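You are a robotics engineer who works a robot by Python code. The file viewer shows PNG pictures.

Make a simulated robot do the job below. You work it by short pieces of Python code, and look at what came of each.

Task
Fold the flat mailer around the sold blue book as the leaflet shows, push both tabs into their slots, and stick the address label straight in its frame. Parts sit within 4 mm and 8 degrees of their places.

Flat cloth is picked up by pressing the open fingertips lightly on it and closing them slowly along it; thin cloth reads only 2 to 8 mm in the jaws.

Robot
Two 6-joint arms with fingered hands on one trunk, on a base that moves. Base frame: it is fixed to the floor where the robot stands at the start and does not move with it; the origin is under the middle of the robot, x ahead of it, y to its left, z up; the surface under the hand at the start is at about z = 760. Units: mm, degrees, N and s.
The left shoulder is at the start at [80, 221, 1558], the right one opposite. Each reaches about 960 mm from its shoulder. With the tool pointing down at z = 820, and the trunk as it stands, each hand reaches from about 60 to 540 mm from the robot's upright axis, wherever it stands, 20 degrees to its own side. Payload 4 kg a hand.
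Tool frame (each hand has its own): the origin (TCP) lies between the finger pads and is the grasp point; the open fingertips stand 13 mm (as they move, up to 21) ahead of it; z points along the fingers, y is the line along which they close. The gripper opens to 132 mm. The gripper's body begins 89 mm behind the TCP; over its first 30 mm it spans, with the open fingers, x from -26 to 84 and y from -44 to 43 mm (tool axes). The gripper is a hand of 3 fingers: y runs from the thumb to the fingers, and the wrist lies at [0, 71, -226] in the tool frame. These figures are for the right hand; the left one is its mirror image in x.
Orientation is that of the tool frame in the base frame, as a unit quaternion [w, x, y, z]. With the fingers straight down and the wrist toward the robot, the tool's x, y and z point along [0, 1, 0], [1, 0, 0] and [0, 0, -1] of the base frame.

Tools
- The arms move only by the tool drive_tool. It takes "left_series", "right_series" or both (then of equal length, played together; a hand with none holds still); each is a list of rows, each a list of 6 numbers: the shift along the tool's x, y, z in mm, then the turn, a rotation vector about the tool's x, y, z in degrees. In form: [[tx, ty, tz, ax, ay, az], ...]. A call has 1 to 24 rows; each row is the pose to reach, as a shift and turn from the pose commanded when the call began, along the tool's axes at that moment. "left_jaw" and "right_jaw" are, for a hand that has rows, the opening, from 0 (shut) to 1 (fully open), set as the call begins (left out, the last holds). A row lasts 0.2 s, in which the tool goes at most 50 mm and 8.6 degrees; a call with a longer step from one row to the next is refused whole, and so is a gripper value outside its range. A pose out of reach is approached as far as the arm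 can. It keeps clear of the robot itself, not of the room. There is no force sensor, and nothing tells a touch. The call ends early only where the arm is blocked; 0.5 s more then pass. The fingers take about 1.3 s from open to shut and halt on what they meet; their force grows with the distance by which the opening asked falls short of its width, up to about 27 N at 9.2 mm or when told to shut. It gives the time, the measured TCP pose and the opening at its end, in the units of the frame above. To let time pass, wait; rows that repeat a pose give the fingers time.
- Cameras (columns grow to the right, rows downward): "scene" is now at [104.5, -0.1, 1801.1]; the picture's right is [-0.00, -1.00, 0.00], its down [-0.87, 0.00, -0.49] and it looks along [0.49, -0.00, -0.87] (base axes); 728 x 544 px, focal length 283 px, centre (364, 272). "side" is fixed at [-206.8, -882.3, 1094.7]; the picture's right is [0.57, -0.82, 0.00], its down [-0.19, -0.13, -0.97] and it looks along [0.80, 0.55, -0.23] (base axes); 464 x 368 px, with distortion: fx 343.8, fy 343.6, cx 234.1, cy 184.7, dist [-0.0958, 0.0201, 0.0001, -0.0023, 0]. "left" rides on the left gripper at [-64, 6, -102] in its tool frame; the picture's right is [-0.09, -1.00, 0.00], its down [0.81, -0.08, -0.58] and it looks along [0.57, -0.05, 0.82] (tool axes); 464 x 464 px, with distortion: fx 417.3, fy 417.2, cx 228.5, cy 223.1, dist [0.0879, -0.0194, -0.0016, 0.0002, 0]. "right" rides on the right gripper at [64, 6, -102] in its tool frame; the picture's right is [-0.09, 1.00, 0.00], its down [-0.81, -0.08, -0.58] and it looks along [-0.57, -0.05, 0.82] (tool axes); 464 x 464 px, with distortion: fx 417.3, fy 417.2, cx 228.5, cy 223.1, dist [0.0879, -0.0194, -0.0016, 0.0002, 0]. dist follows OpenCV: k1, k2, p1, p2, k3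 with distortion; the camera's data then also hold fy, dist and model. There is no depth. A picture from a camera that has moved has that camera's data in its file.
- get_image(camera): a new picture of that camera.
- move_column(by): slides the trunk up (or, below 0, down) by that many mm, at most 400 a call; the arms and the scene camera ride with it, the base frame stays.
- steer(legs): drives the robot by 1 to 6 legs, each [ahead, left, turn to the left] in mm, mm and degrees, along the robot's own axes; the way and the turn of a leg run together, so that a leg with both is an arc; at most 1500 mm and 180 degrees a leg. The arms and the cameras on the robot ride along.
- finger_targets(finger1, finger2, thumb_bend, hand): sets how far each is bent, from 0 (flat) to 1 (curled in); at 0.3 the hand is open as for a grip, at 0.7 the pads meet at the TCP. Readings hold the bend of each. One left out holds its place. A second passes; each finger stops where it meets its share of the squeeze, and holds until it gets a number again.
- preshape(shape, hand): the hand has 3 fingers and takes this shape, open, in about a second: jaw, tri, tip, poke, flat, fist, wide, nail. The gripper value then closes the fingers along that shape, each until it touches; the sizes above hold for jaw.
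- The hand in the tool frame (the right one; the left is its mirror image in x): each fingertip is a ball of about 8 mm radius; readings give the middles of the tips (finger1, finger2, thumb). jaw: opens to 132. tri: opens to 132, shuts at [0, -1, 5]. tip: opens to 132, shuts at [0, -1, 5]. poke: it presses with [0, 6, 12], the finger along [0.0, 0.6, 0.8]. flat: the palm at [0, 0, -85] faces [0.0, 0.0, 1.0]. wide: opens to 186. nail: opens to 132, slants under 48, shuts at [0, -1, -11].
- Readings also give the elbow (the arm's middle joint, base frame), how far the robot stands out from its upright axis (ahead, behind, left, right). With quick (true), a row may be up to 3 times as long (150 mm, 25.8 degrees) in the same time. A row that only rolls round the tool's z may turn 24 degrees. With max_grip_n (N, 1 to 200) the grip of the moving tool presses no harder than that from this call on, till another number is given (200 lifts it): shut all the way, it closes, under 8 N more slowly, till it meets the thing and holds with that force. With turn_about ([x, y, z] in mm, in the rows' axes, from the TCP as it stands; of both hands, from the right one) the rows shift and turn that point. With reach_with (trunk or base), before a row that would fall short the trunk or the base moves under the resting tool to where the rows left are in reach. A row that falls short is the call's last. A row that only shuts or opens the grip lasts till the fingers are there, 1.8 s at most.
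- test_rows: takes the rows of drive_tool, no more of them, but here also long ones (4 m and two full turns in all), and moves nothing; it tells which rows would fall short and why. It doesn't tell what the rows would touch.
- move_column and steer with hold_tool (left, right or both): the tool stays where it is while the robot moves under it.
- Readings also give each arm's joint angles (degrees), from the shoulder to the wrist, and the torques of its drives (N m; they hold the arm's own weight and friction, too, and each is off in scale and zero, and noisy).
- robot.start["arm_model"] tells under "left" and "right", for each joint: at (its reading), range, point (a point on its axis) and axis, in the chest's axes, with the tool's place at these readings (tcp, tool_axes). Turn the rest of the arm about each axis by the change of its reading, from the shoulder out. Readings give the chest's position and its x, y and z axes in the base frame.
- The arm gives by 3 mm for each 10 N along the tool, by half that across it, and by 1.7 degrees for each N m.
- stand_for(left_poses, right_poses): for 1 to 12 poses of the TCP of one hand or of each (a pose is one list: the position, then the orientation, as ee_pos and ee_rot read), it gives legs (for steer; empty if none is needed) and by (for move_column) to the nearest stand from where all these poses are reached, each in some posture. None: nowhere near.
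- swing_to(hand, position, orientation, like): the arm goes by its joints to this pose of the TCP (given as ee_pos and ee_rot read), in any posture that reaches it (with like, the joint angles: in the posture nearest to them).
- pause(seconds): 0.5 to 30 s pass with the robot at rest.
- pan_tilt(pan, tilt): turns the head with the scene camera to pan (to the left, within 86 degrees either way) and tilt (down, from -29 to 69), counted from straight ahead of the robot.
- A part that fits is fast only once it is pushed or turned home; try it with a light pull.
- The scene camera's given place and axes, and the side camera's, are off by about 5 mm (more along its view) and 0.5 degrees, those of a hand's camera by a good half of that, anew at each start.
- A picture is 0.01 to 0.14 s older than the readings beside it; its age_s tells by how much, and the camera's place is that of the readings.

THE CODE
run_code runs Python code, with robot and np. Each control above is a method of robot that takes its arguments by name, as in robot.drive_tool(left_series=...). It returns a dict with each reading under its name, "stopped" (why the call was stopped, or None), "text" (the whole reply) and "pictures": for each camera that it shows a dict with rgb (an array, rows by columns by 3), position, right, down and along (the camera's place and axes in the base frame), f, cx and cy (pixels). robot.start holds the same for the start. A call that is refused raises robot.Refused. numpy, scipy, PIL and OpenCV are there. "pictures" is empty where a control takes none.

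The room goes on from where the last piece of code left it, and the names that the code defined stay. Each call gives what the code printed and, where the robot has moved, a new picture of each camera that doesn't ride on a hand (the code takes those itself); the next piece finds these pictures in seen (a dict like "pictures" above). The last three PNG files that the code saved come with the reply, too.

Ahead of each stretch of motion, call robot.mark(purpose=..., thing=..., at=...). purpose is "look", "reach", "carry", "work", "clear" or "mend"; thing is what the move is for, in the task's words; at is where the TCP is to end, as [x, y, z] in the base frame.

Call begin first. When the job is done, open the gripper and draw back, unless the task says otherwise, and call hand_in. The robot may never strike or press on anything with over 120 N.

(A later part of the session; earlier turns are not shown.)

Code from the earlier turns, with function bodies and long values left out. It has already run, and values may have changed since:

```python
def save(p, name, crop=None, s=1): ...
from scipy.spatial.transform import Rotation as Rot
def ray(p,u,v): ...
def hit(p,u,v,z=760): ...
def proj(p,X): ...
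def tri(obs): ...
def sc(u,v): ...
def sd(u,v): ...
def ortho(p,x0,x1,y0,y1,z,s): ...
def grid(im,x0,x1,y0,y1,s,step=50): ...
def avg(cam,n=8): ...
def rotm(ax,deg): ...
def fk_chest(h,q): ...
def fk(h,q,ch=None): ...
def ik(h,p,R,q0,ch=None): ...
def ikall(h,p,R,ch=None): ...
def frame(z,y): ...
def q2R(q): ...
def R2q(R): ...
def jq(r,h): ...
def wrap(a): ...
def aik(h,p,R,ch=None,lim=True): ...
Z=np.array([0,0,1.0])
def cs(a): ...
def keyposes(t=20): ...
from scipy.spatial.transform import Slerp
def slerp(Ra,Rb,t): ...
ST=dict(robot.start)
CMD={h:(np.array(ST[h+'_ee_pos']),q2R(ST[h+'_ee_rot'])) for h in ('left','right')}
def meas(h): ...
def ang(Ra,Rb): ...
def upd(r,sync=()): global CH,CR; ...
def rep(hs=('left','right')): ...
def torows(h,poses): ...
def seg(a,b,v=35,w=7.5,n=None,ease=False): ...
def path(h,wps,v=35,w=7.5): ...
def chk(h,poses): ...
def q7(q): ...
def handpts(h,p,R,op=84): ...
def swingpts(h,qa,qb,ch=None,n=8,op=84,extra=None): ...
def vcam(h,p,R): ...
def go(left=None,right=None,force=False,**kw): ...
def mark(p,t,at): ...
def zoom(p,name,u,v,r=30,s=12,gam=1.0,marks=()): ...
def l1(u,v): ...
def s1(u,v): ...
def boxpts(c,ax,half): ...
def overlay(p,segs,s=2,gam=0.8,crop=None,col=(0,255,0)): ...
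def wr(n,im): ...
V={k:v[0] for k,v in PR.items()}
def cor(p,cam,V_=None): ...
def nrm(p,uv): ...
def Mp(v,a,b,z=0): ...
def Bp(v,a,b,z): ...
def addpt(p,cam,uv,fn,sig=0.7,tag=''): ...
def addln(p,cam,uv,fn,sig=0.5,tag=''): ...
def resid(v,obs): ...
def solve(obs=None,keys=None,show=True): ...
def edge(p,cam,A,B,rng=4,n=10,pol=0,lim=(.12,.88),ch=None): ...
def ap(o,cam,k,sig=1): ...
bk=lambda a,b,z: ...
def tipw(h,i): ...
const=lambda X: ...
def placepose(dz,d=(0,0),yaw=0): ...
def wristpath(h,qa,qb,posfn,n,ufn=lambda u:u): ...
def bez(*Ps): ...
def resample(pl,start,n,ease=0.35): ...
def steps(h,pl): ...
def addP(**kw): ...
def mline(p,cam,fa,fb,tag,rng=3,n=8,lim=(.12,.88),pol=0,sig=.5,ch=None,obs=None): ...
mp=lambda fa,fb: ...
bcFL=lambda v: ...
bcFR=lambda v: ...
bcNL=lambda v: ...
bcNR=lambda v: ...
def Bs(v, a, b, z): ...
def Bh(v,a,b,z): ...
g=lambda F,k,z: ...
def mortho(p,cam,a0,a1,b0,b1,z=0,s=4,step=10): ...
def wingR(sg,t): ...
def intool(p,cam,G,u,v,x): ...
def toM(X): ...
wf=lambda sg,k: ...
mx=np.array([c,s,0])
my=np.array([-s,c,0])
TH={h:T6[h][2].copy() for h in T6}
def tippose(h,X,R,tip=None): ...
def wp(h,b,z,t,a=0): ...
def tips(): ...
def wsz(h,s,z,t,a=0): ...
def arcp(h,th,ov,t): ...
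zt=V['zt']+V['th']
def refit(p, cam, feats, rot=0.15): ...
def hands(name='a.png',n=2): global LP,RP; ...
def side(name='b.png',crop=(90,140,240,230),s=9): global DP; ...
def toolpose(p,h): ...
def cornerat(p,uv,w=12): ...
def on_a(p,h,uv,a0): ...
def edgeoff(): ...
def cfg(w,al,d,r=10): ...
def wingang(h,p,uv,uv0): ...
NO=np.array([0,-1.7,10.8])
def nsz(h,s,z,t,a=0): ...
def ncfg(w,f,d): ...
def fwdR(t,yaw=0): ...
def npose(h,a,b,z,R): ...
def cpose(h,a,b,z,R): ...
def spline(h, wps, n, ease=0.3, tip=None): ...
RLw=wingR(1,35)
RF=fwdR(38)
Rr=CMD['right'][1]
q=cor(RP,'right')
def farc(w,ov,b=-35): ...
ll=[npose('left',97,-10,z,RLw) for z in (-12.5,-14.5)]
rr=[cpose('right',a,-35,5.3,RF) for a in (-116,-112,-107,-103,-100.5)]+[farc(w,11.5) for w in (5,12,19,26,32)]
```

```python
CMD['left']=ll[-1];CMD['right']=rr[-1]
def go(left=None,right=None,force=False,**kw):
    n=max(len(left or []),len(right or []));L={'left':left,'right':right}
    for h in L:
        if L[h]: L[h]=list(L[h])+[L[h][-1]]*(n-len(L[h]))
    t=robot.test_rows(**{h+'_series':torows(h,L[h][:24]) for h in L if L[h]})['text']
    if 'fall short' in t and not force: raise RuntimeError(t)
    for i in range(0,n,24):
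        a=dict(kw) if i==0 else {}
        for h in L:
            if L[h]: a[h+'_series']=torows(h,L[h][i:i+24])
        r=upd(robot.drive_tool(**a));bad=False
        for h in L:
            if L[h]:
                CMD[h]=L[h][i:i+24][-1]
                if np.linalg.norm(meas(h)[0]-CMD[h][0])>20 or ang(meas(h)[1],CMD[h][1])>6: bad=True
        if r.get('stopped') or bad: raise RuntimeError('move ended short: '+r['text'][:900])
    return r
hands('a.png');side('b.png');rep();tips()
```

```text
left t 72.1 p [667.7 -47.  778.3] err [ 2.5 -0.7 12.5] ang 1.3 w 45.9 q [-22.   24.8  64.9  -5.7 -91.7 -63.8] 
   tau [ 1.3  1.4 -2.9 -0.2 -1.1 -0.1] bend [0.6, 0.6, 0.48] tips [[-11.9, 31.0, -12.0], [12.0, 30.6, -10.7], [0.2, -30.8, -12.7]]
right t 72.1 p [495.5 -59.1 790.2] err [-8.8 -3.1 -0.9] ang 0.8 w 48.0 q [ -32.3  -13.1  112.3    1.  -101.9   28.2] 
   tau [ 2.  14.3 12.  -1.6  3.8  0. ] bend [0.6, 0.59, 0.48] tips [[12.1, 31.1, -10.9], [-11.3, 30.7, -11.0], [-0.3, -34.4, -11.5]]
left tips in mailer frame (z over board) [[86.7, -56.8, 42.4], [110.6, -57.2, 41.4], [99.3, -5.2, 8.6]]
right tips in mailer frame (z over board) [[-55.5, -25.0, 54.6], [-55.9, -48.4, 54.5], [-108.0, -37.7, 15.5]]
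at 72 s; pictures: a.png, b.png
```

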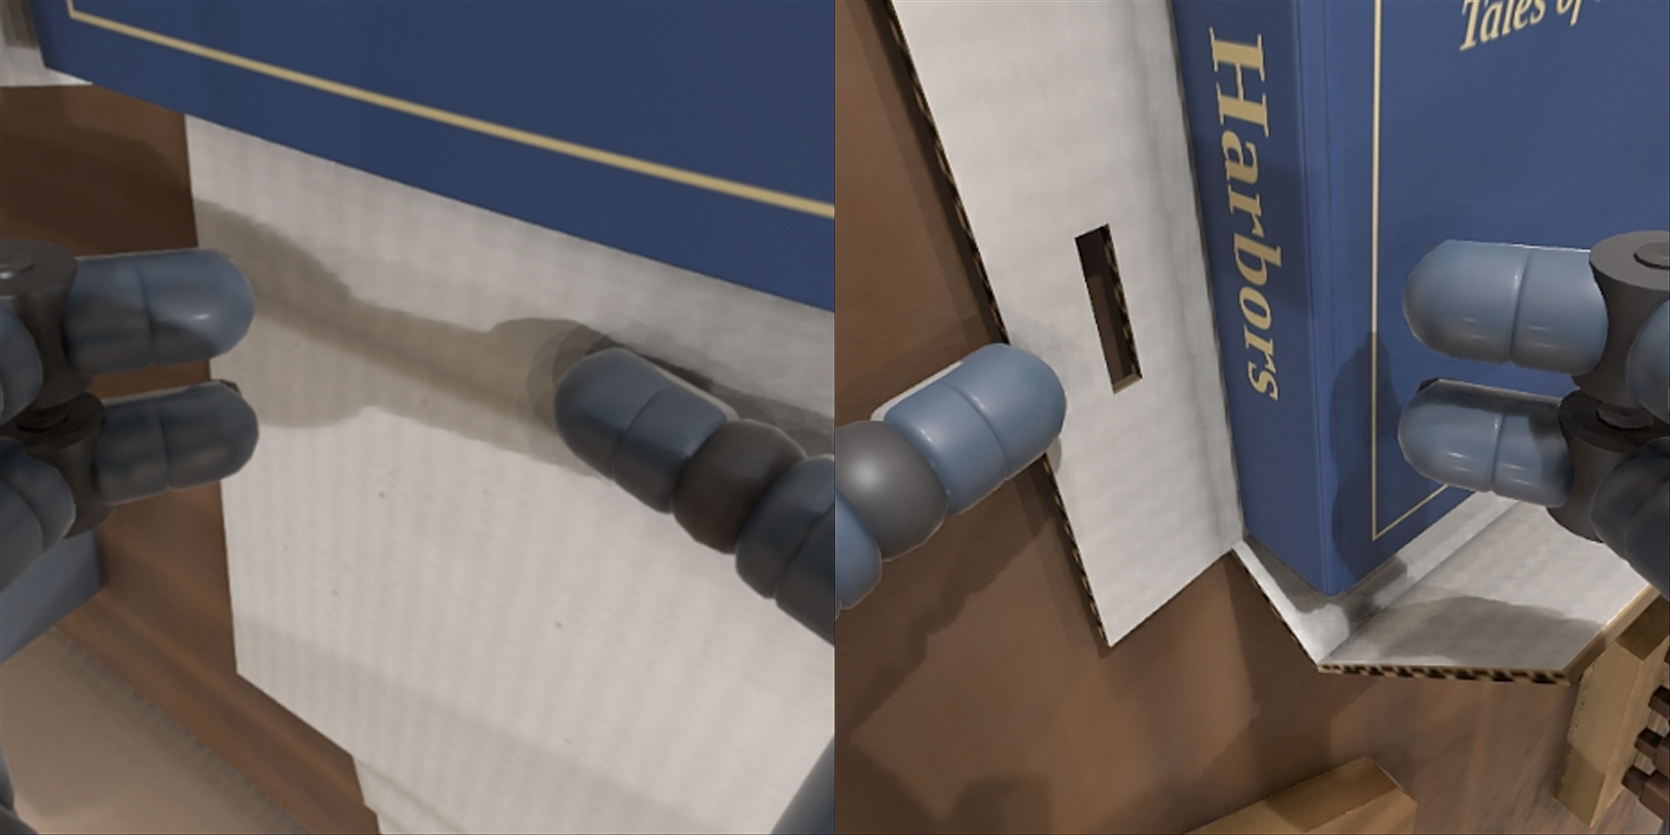

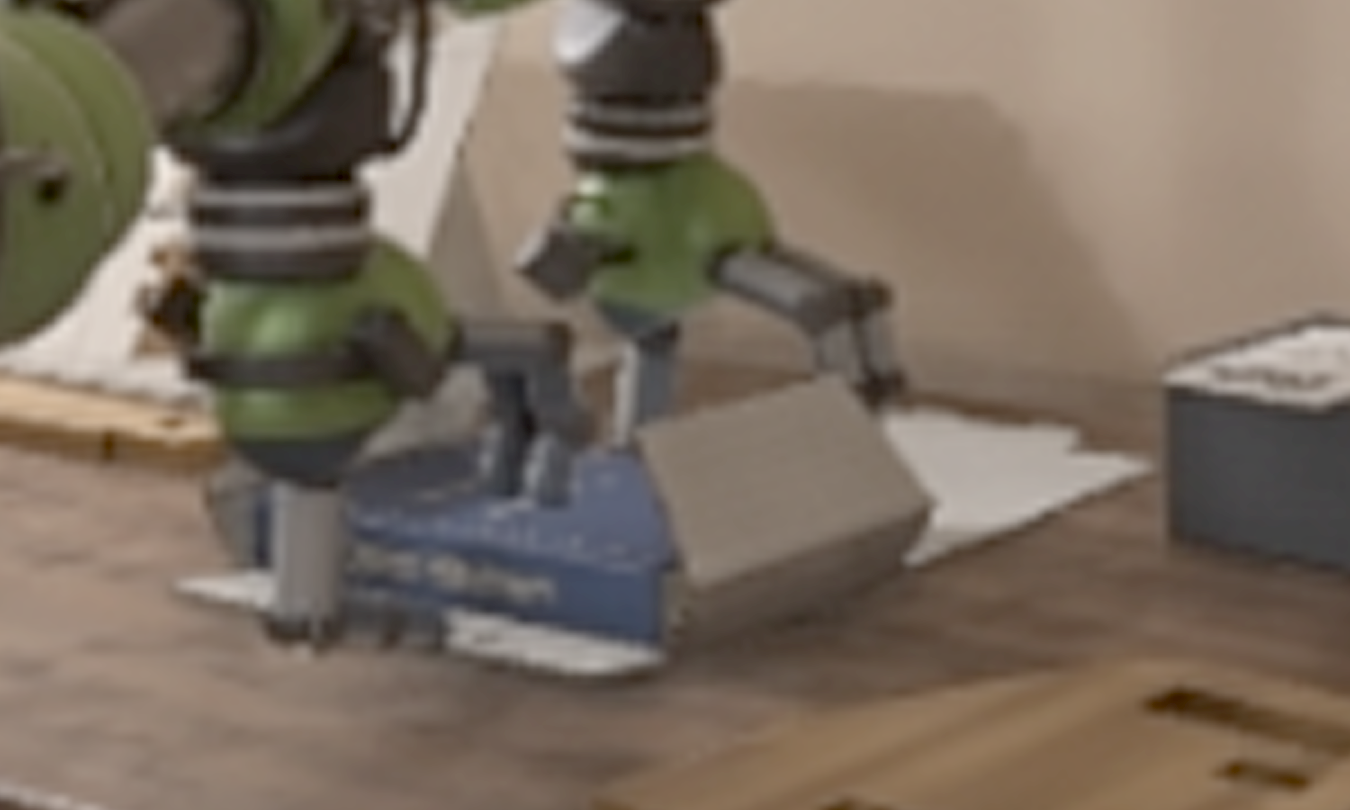

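```python
def on_b(p,h,uv,b0):
    o,d=ray(cor(p,h),*uv);return toM(o+d*(b0-toM(o)[1])/(d@my))
for nm,uv,b0 in (('corner',(1111,647),-103.9),('crease',(1235,549),-103.7),('slot',(1075,238),-17.3),('slot',(1108,223),-17.3),('slot',(1142,377),-46.6),('slot',(1115,393),-47.1),('gold',(1375,540),-89.5)):
    print(nm,on_b(RP,'right',((uv[0]-835)/1.8,uv[1]/1.8),b0))
print('lid corner',toM(hit(cor(LP,'left'),238/1.8,672/1.8,zt)),'gold',toM(hit(cor(LP,'left'),71/1.8,14/1.8,zt+29.3)))
```

```text
corner [-100.9 -103.9   11. ]
crease [ -65.8 -103.7    6.7]
slot [-89.4 -17.3  13. ]
slot [-83.2 -17.3  11.8]
slot [-81.8 -46.6   9.7]
slot [-87.5 -47.1  10. ]
gold [-49.9 -89.5  35.5]
lid corner [ 264.4 -102.9    0. ] gold [ 60.  -94.2  29.3]
at 72 s; pictures: none, as the robot has not moved
```

```python
rr=[cpose('right',a,-35,z,RF) for a,z in ((-94.5,18.5),(-91,19.7),(-88,21))]
mark('work','front wall of the mailer',rr[-1][0])
go(right=rr);hands('a.png');side('b.png');rep();tips()
```

```text
left t 73.2 p [671.6 -46.5 780.1] err [ 6.4 -0.2 14.3] ang 1.7 w 46.2 q [-21.9  25.   64.8  -5.8 -91.3 -64.1] 
   tau [-1.2 -1.9 -3.2  0.6 -2.3 -0.3] bend [0.6, 0.6, 0.48] tips [[-11.9, 31.0, -12.0], [12.0, 30.6, -10.7], [-0.7, -32.4, -11.6]]
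right t 73.2 p [501.7 -58.3 793.9] err [-12.1  -3.   -0.6] ang 1.3 w 47.0 q [ -31.6  -11.9  111.9    1.1 -103.1   27.3] 
   tau [ 2.1 18.2 12.1 -1.8  4.9  0.1] bend [0.6, 0.59, 0.48] tips [[12.1, 31.1, -10.9], [-11.3, 30.7, -11.0], [0.3, -32.9, -12.1]]
left tips in mailer frame (z over board) [[90.3, -56.5, 44.1], [114.2, -57.1, 43.3], [102.6, -4.3, 8.5]]
right tips in mailer frame (z over board) [[-49.1, -24.6, 58.1], [-49.4, -48.0, 58.1], [-101.0, -36.8, 20.8]]
at 73 s; pictures: scene, side, a.png, b.png
```

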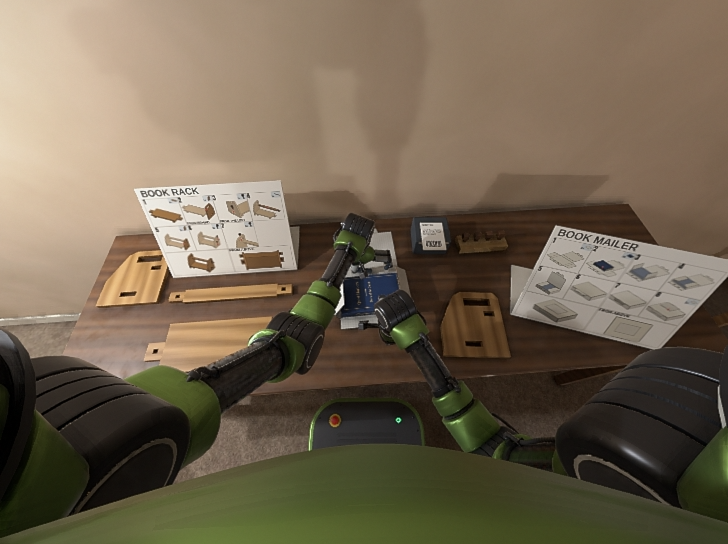

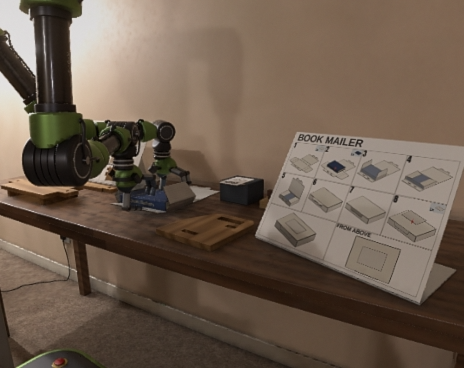

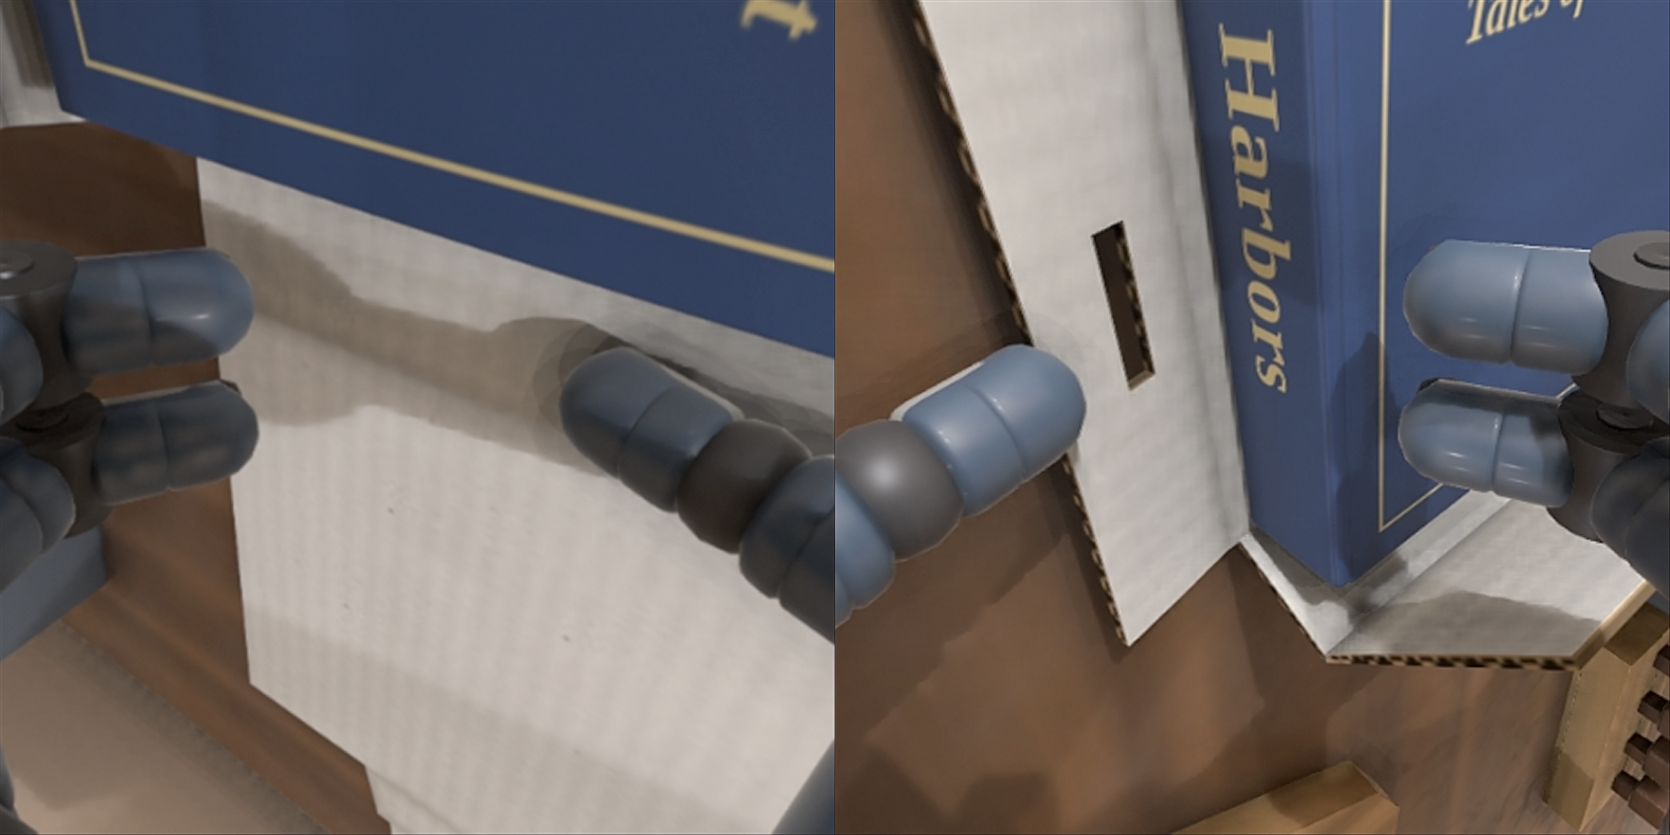

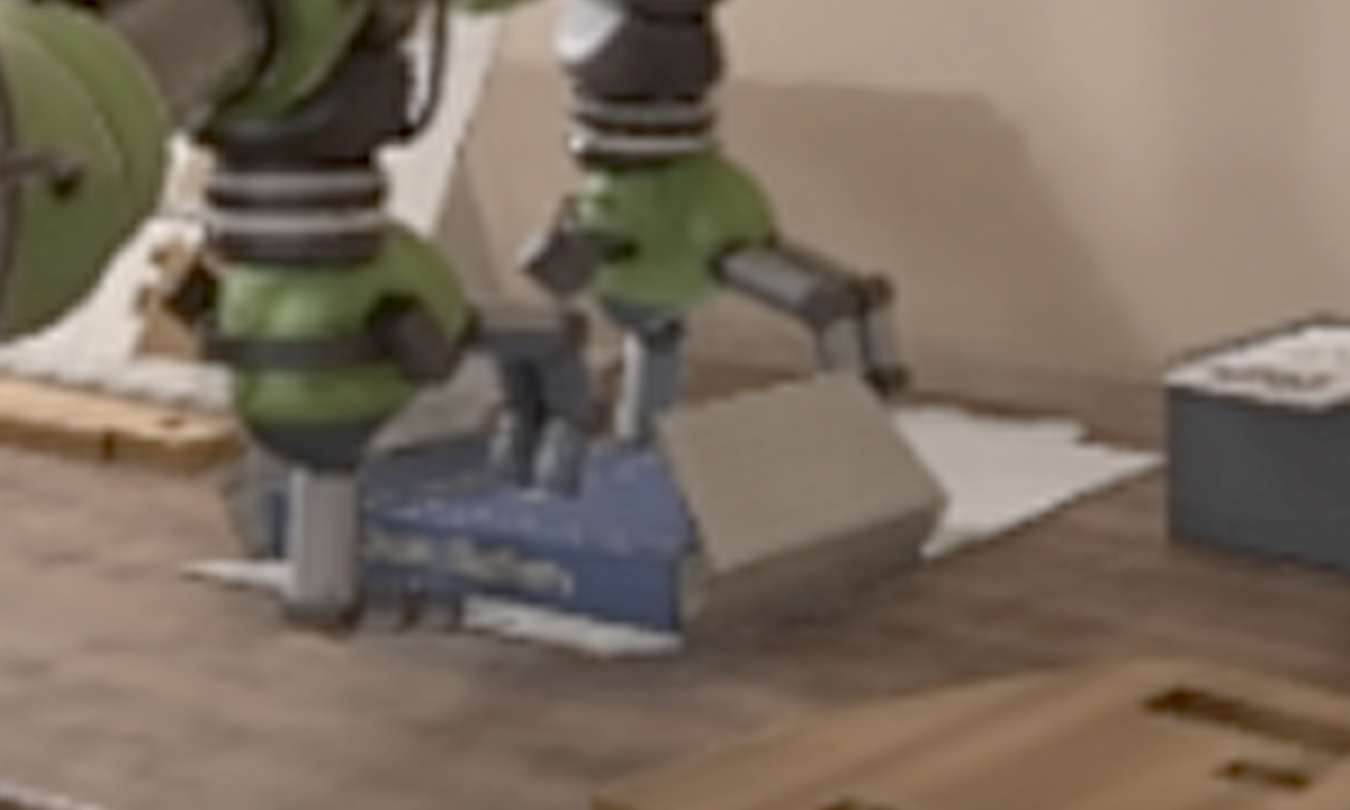

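```python
rr=[cpose('right',a,-35,z,RF) for a,z in ((-92,16),(-96,10),(-101,6.5),(-107,6))]
ll=[CMD['left']]*3+[npose('left',99,-10,z,RLw) for z in (-6,6)]
CM0=CMD['left'];CMD['left']=ll[-1]
ll+=spline('left',[npose('left',99,-4,38,RLw),npose('left',70,2,48,RLw),npose('left',36,5,42,RLw),npose('left',32,5,33,RLw)],7);CMD['left']=CM0
ll+=[npose('left',32,5,z,RLw) for z in (26,20,15.5)]
assert chk('left',ll)
mark('mend','front wall of the mailer',ll[-1][0])
go(left=ll,right=rr);hands('a.png');side('b.png');rep();tips()
```

```text
left 15 rows; end q [ -23.3   13.2   84.7   -4.4 -100.5  -63.2] bad []
left t 78.0 p [600.6 -35.1 806.1] err [ 1.4  1.  10.3] ang 1.2 w 43.8 q [ -23.9   13.3   86.4   -5.8 -102.3  -62.7] 
   tau [ 1.4  3.1 -1.8 -0.5  0.5  0.5] bend [0.6, 0.6, 0.48] tips [[-11.9, 31.0, -12.0], [12.0, 30.6, -10.7], [0.0, -28.9, -13.1]]
right t 78.0 p [493.7 -56.9 778.3] err [-1.2 -0.2 -1.2] ang 0.2 w 46.0 q [-32.6 -13.8 110.9   1.  -98.8  28.5] 
   tau [ 0.2  4.9  6.7  0.  -0.1  0.1] bend [0.6, 0.59, 0.48] tips [[12.1, 31.1, -10.9], [-11.3, 30.7, -11.0], [0.0, -30.8, -12.8]]
left tips in mailer frame (z over board) [[20.9, -40.1, 70.2], [44.8, -40.4, 69.1], [32.8, 10.3, 37.8]]
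right tips in mailer frame (z over board) [[-57.6, -22.9, 43.0], [-57.9, -46.3, 42.8], [-107.4, -35.0, 6.3]]
at 78 s; pictures: scene, side, a.png, b.png
```

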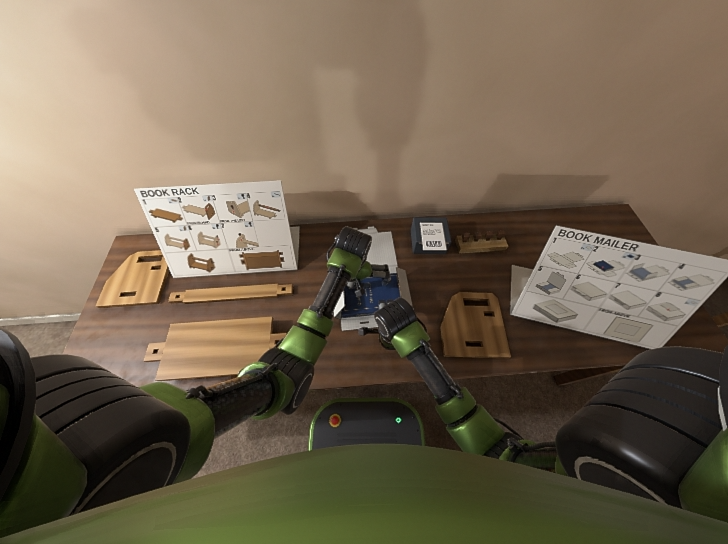

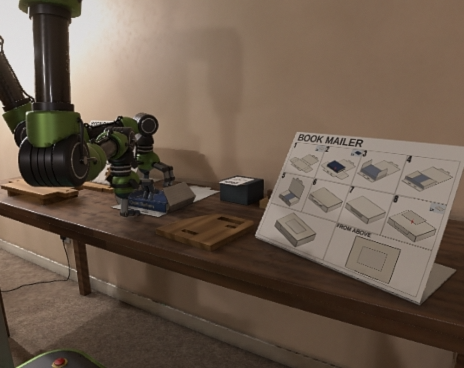

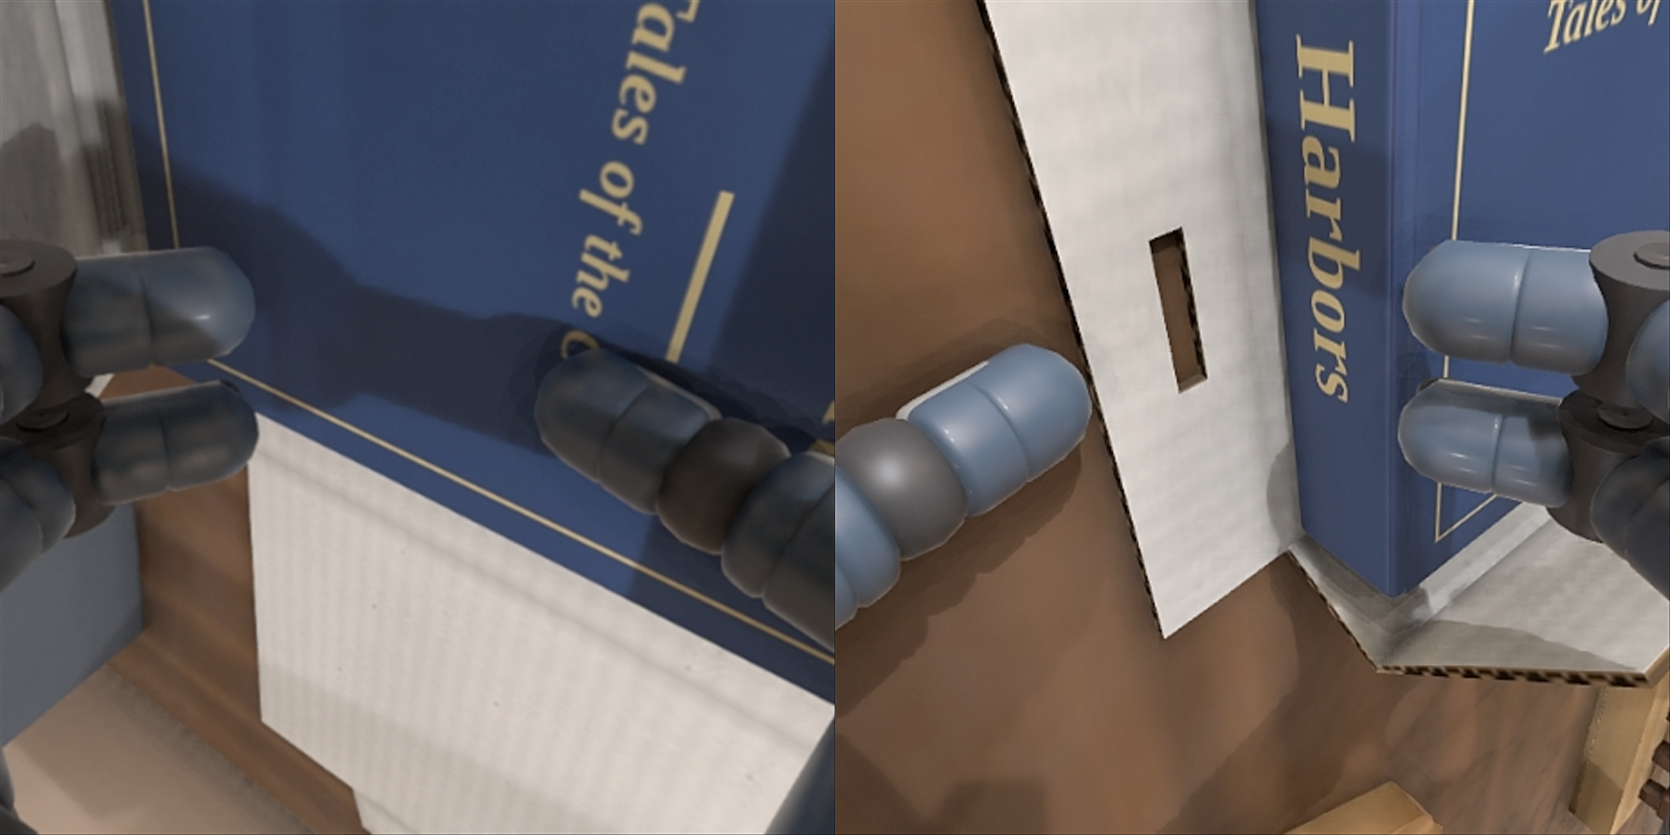

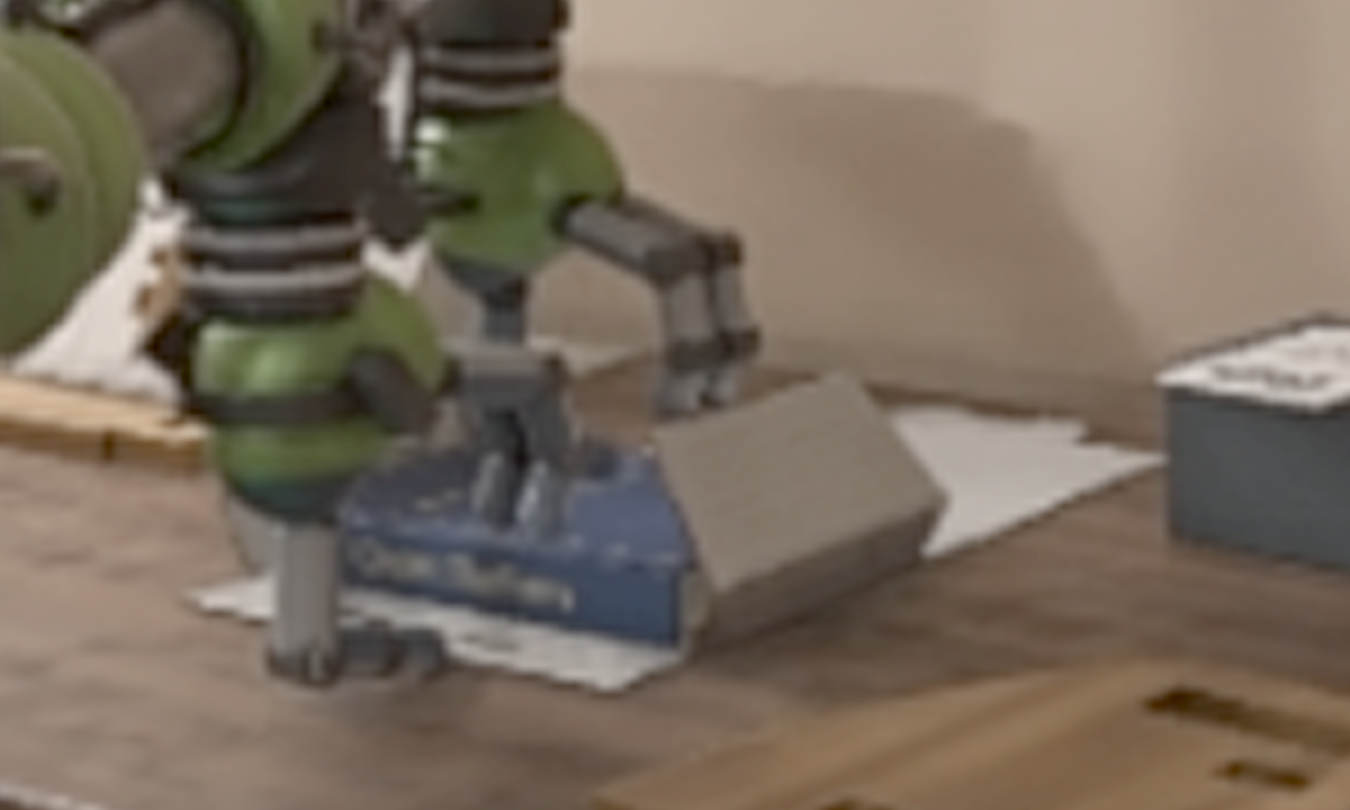

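```python
q=cor(RP,'right')
for nm,uv,z in (('corner',(1164,638),0),('slot',(1149,242),0),('slot',(1183,229),0),('slot',(1207,377),0),('slot',(1180,393),0),('edge',(990,0),0),('gold',(1438,541),29.3),('gold',(1469,0),29.3)):
    print(nm,toM(hit(q,(uv[0]-835)/1.8,uv[1]/1.8,zt+z)))
q=cor(LP,'left')
for nm,uv,z in (('lidR',(262,720),0),('lidR edge',(249,480),0),('gold',(152,0),29.3),('gold far',(212,361),29.3),('gold far',(834,661),29.3)):
    print(nm,toM(hit(q,uv[0]/1.8,uv[1]/1.8,zt+z)))
```

```text
corner [ -89.7 -108.     0. ]
slot [-76.8 -20.5   0. ]
slot [-70.3 -20.5   0. ]
slot [-69.7 -49.6   0. ]
slot [-75.9 -50.1   0. ]
edge [-92.1  14.9   0. ]
gold [-36.4 -93.9  29.3]
gold [-40.1   8.5  29.3]
lidR [270.9 -98.7   0. ]
lidR edge [ 136.9 -101.7    0. ]
gold [ -5.8 -90.6  29.3]
gold far [ 68.1 -82.9  29.3]
gold far [65.2 54.5 29.3]
at 78 s; pictures: none, as the robot has not moved
```

```python
V0=dict(V)
def shiftM(da,db,dyaw):
    global mx,my
    c_=Mp(V,da,db);V['mx'],V['my']=c_[0],c_[1];V['ma']+=dyaw
    c,s=cs(V['ma']);mx=np.array([c,s,0]);my=np.array([-s,c,0])
shiftM(13.3,-1.5,1.3)
RF=fwdR(38)
print(toM(CMD['right'][0]+CMD['right'][1]@TH['right']))
rr=[cpose('right',a,-33,5.3,RF) for a in (-117,-112,-107,-103,-101)]+[farc(w,ov,-33) for w,ov in ((6,10.5),(14,10),(23,9.5),(32,9.5),(41,9.5),(48,9.5))]
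mark('work','front wall of the mailer',rr[-1][0])
go(right=rr);hands('a.png');side('b.png');rep();tips()
```

```text
[-121.   -30.8    6. ]
left t 81.6 p [604.3 -36.3 809.7] err [ 5.1 -0.2 13.9] ang 1.4 w 45.8 q [ -24.    13.6   86.3   -5.8 -102.1  -62.9] 
   tau [ 1.3 -2.5 -4.3 -0.6 -1.2 -0. ] bend [0.6, 0.6, 0.48] tips [[-11.9, 31.0, -12.0], [12.0, 30.6, -10.7], [-0.3, -30.6, -13.4]]
right t 81.6 p [520.3 -56.1 796.8] err [-0.6 -0.4 -0.4] ang 0.4 w 45.8 q [ -30.2  -10.5  111.     0.9 -102.2   25.1] 
   tau [ 0.1  5.2  7.7 -0.   0.   0.1] bend [0.6, 0.59, 0.48] tips [[12.1, 31.1, -10.9], [-11.3, 30.7, -11.0], [-0.5, -32.1, -12.6]]
left tips in mailer frame (z over board) [[10.1, -40.4, 73.7], [34.0, -41.3, 72.7], [23.2, 11.4, 40.8]]
right tips in mailer frame (z over board) [[-45.0, -21.2, 61.6], [-45.5, -44.6, 61.4], [-95.8, -33.5, 23.8]]
at 82 s; pictures: scene, side, a.png, b.png
```

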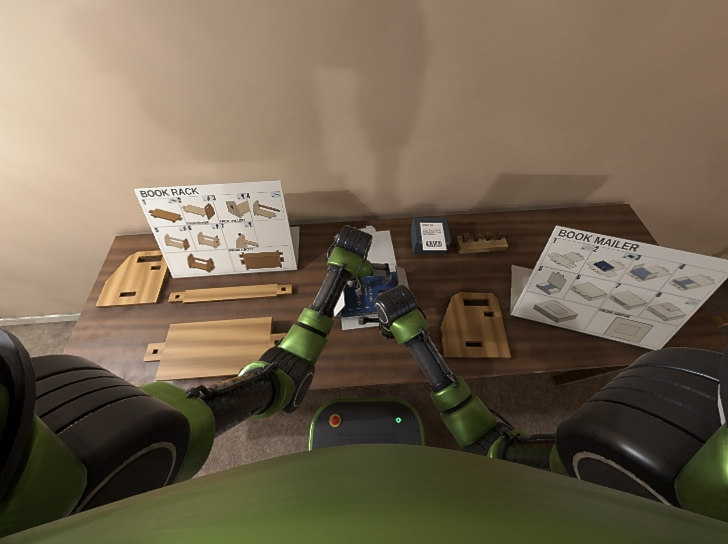

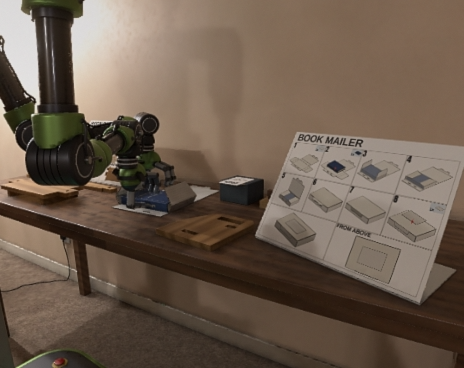

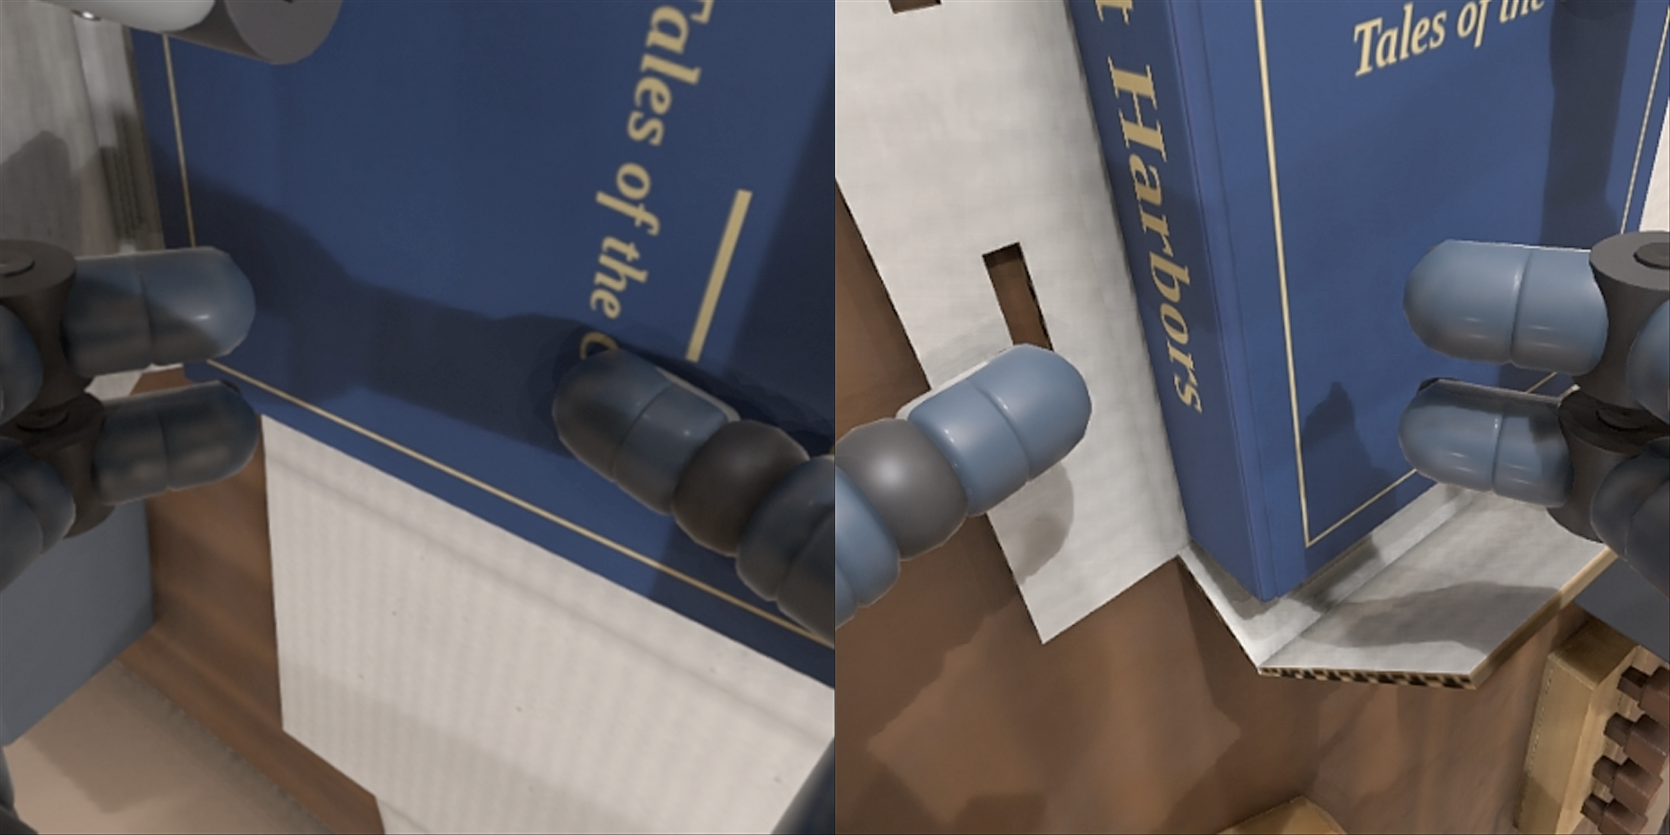

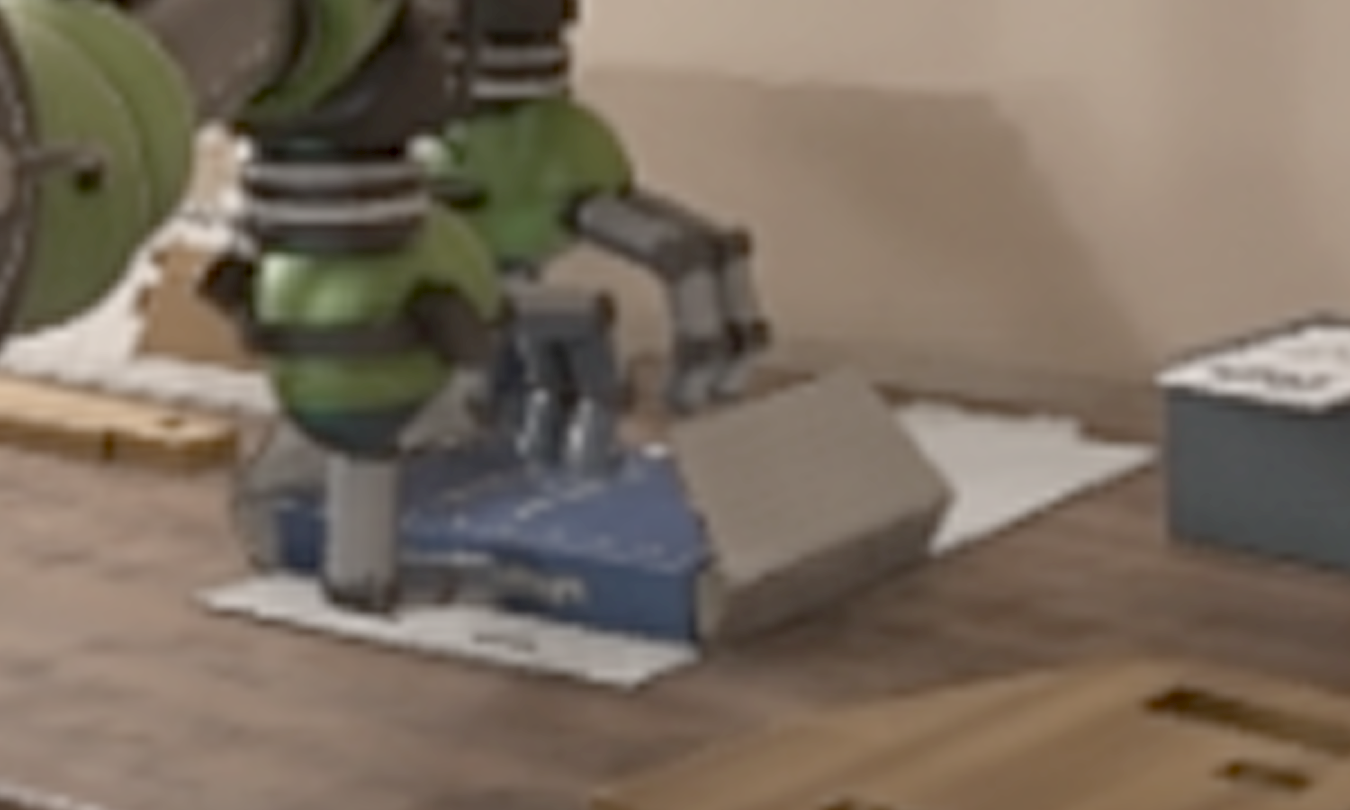

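```python
q=cor(RP,'right')
for nm,uv,z in (('corner',(1043,643),0),('slot',(984,256),0),('slot',(1020,242),0),('slot2',(892,12),0),('edge',(836,182),0),('gold',(1307,546),29.3),('gold',(1261,0),29.3),('gold far',(1665,15),29.3)):
    print(nm,toM(hit(q,(uv[0]-835)/1.8,uv[1]/1.8,zt+z)))
print('flap front corner',on_a(RP,'right',((1473-835)/1.8,680/1.8),-52),on_a(RP,'right',((1473-835)/1.8,680/1.8),-48),on_b(RP,'right',((1473-835)/1.8,680/1.8),-86))
q=cor(LP,'left')
for nm,uv,z in (('lidR',(284,730),0),('lidR edge',(268,480),0),('gold',(167,40),29.3),('gold far',(212,362),29.3),('gold far',(834,645),29.3)):
    print(nm,toM(hit(q,uv[0]/1.8,uv[1]/1.8,zt+z)))
```

```text
corner [-101.  -106.1    0. ]
slot [-87.6 -19.6   0. ]
slot [-81.3 -19.3   0. ]
slot2 [-88.8  14.8   0. ]
edge [-103.3   -3.4    0. ]
gold [-49.2 -91.4  29.3]
gold [-50.8  12.2  29.3]
gold far [54.1 -8.8 29.3]
flap front corner [-52.  -86.5  73.8] [-48.  -93.2  71.2] [-52.3 -86.   74. ]
lidR [268.6 -97.8   0. ]
lidR edge [ 127.3 -100.6    0. ]
gold [ -9.7 -91.5  29.3]
gold far [ 61.8 -88.7  29.3]
gold far [58.4 53.3 29.3]
at 82 s; pictures: none, as the robot has not moved
```

```python
shiftM(3,0.4,1.3)
RF=fwdR(38);RLw=wingR(1,36)
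PT=np.array([0,-1,-11.])
pinch=tippose('left',Mp(V,20,-92,64),RLw,PT)
pre=(pinch[0]-RLw[:,2]*24,RLw)
print(toM(pinch[0]+RLw@TH['left']),toM(pre[0]+RLw@TH['left']))
CM0=CMD['left'];ll=[(CM0[0]+Z*8,CM0[1]),(CM0[0]+Z*20,CM0[1])];CMD['left']=ll[-1]
ll+=spline('left',[cpose('left',20,-15,62,RLw),cpose('left',20,-40,69,RLw),pre,pinch],9);CMD['left']=CM0
rr=spline('right',[cpose('right',-114,-43,22,RF),cpose('right',-124,-55,14,RF),cpose('right',-123,-55,8,RF)],6)
assert chk('left',ll) and chk('right',rr)
mark('reach','right flap of the mailer',ll[-1][0])
go(left=ll,right=rr);hands('a.png');side('b.png');rep();tips()
```

```text
[ 20.5 -67.6  47.7] [ 20.5 -53.5  67.1]
left 11 rows; end q [ -30.5   20.1   78.6   -3.1 -101.2  -53.3] bad []
right 6 rows; end q [-27.4 -15.4 112.8   0.8 -99.5  20.7] bad []
left t 84.3 p [ 612.3 -113.1  818.9] err [-1.9 -0.5  0.2] ang 0.2 w 45.8 q [ -30.7   19.8   79.3   -3.3 -101.6  -53.2] 
   tau [ 1.5 15.3  5.7  0.3  0.2  0.3] bend [0.6, 0.6, 0.48] tips [[-11.9, 31.0, -12.0], [12.0, 30.6, -10.7], [0.0, -33.2, -12.0]]
right t 84.3 p [498.8 -83.5 780.8] err [-0.8 -2.  -0.7] ang 0.3 w 46.4 q [-27.2 -15.7 112.9   0.8 -99.1  20.4] 
   tau [ 0.   3.8  7.3 -0.   0.1  0.1] bend [0.6, 0.59, 0.48] tips [[12.1, 31.1, -10.9], [-11.3, 30.7, -11.0], [-0.5, -32.1, -12.6]]
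left tips in mailer frame (z over board) [[6.2, -117.7, 83.7], [30.1, -118.1, 82.4], [18.1, -65.6, 46.2]]
right tips in mailer frame (z over board) [[-73.3, -44.7, 45.5], [-73.6, -68.1, 45.3], [-124.2, -57.3, 7.9]]
at 84 s; pictures: scene, side, a.png, b.png
```

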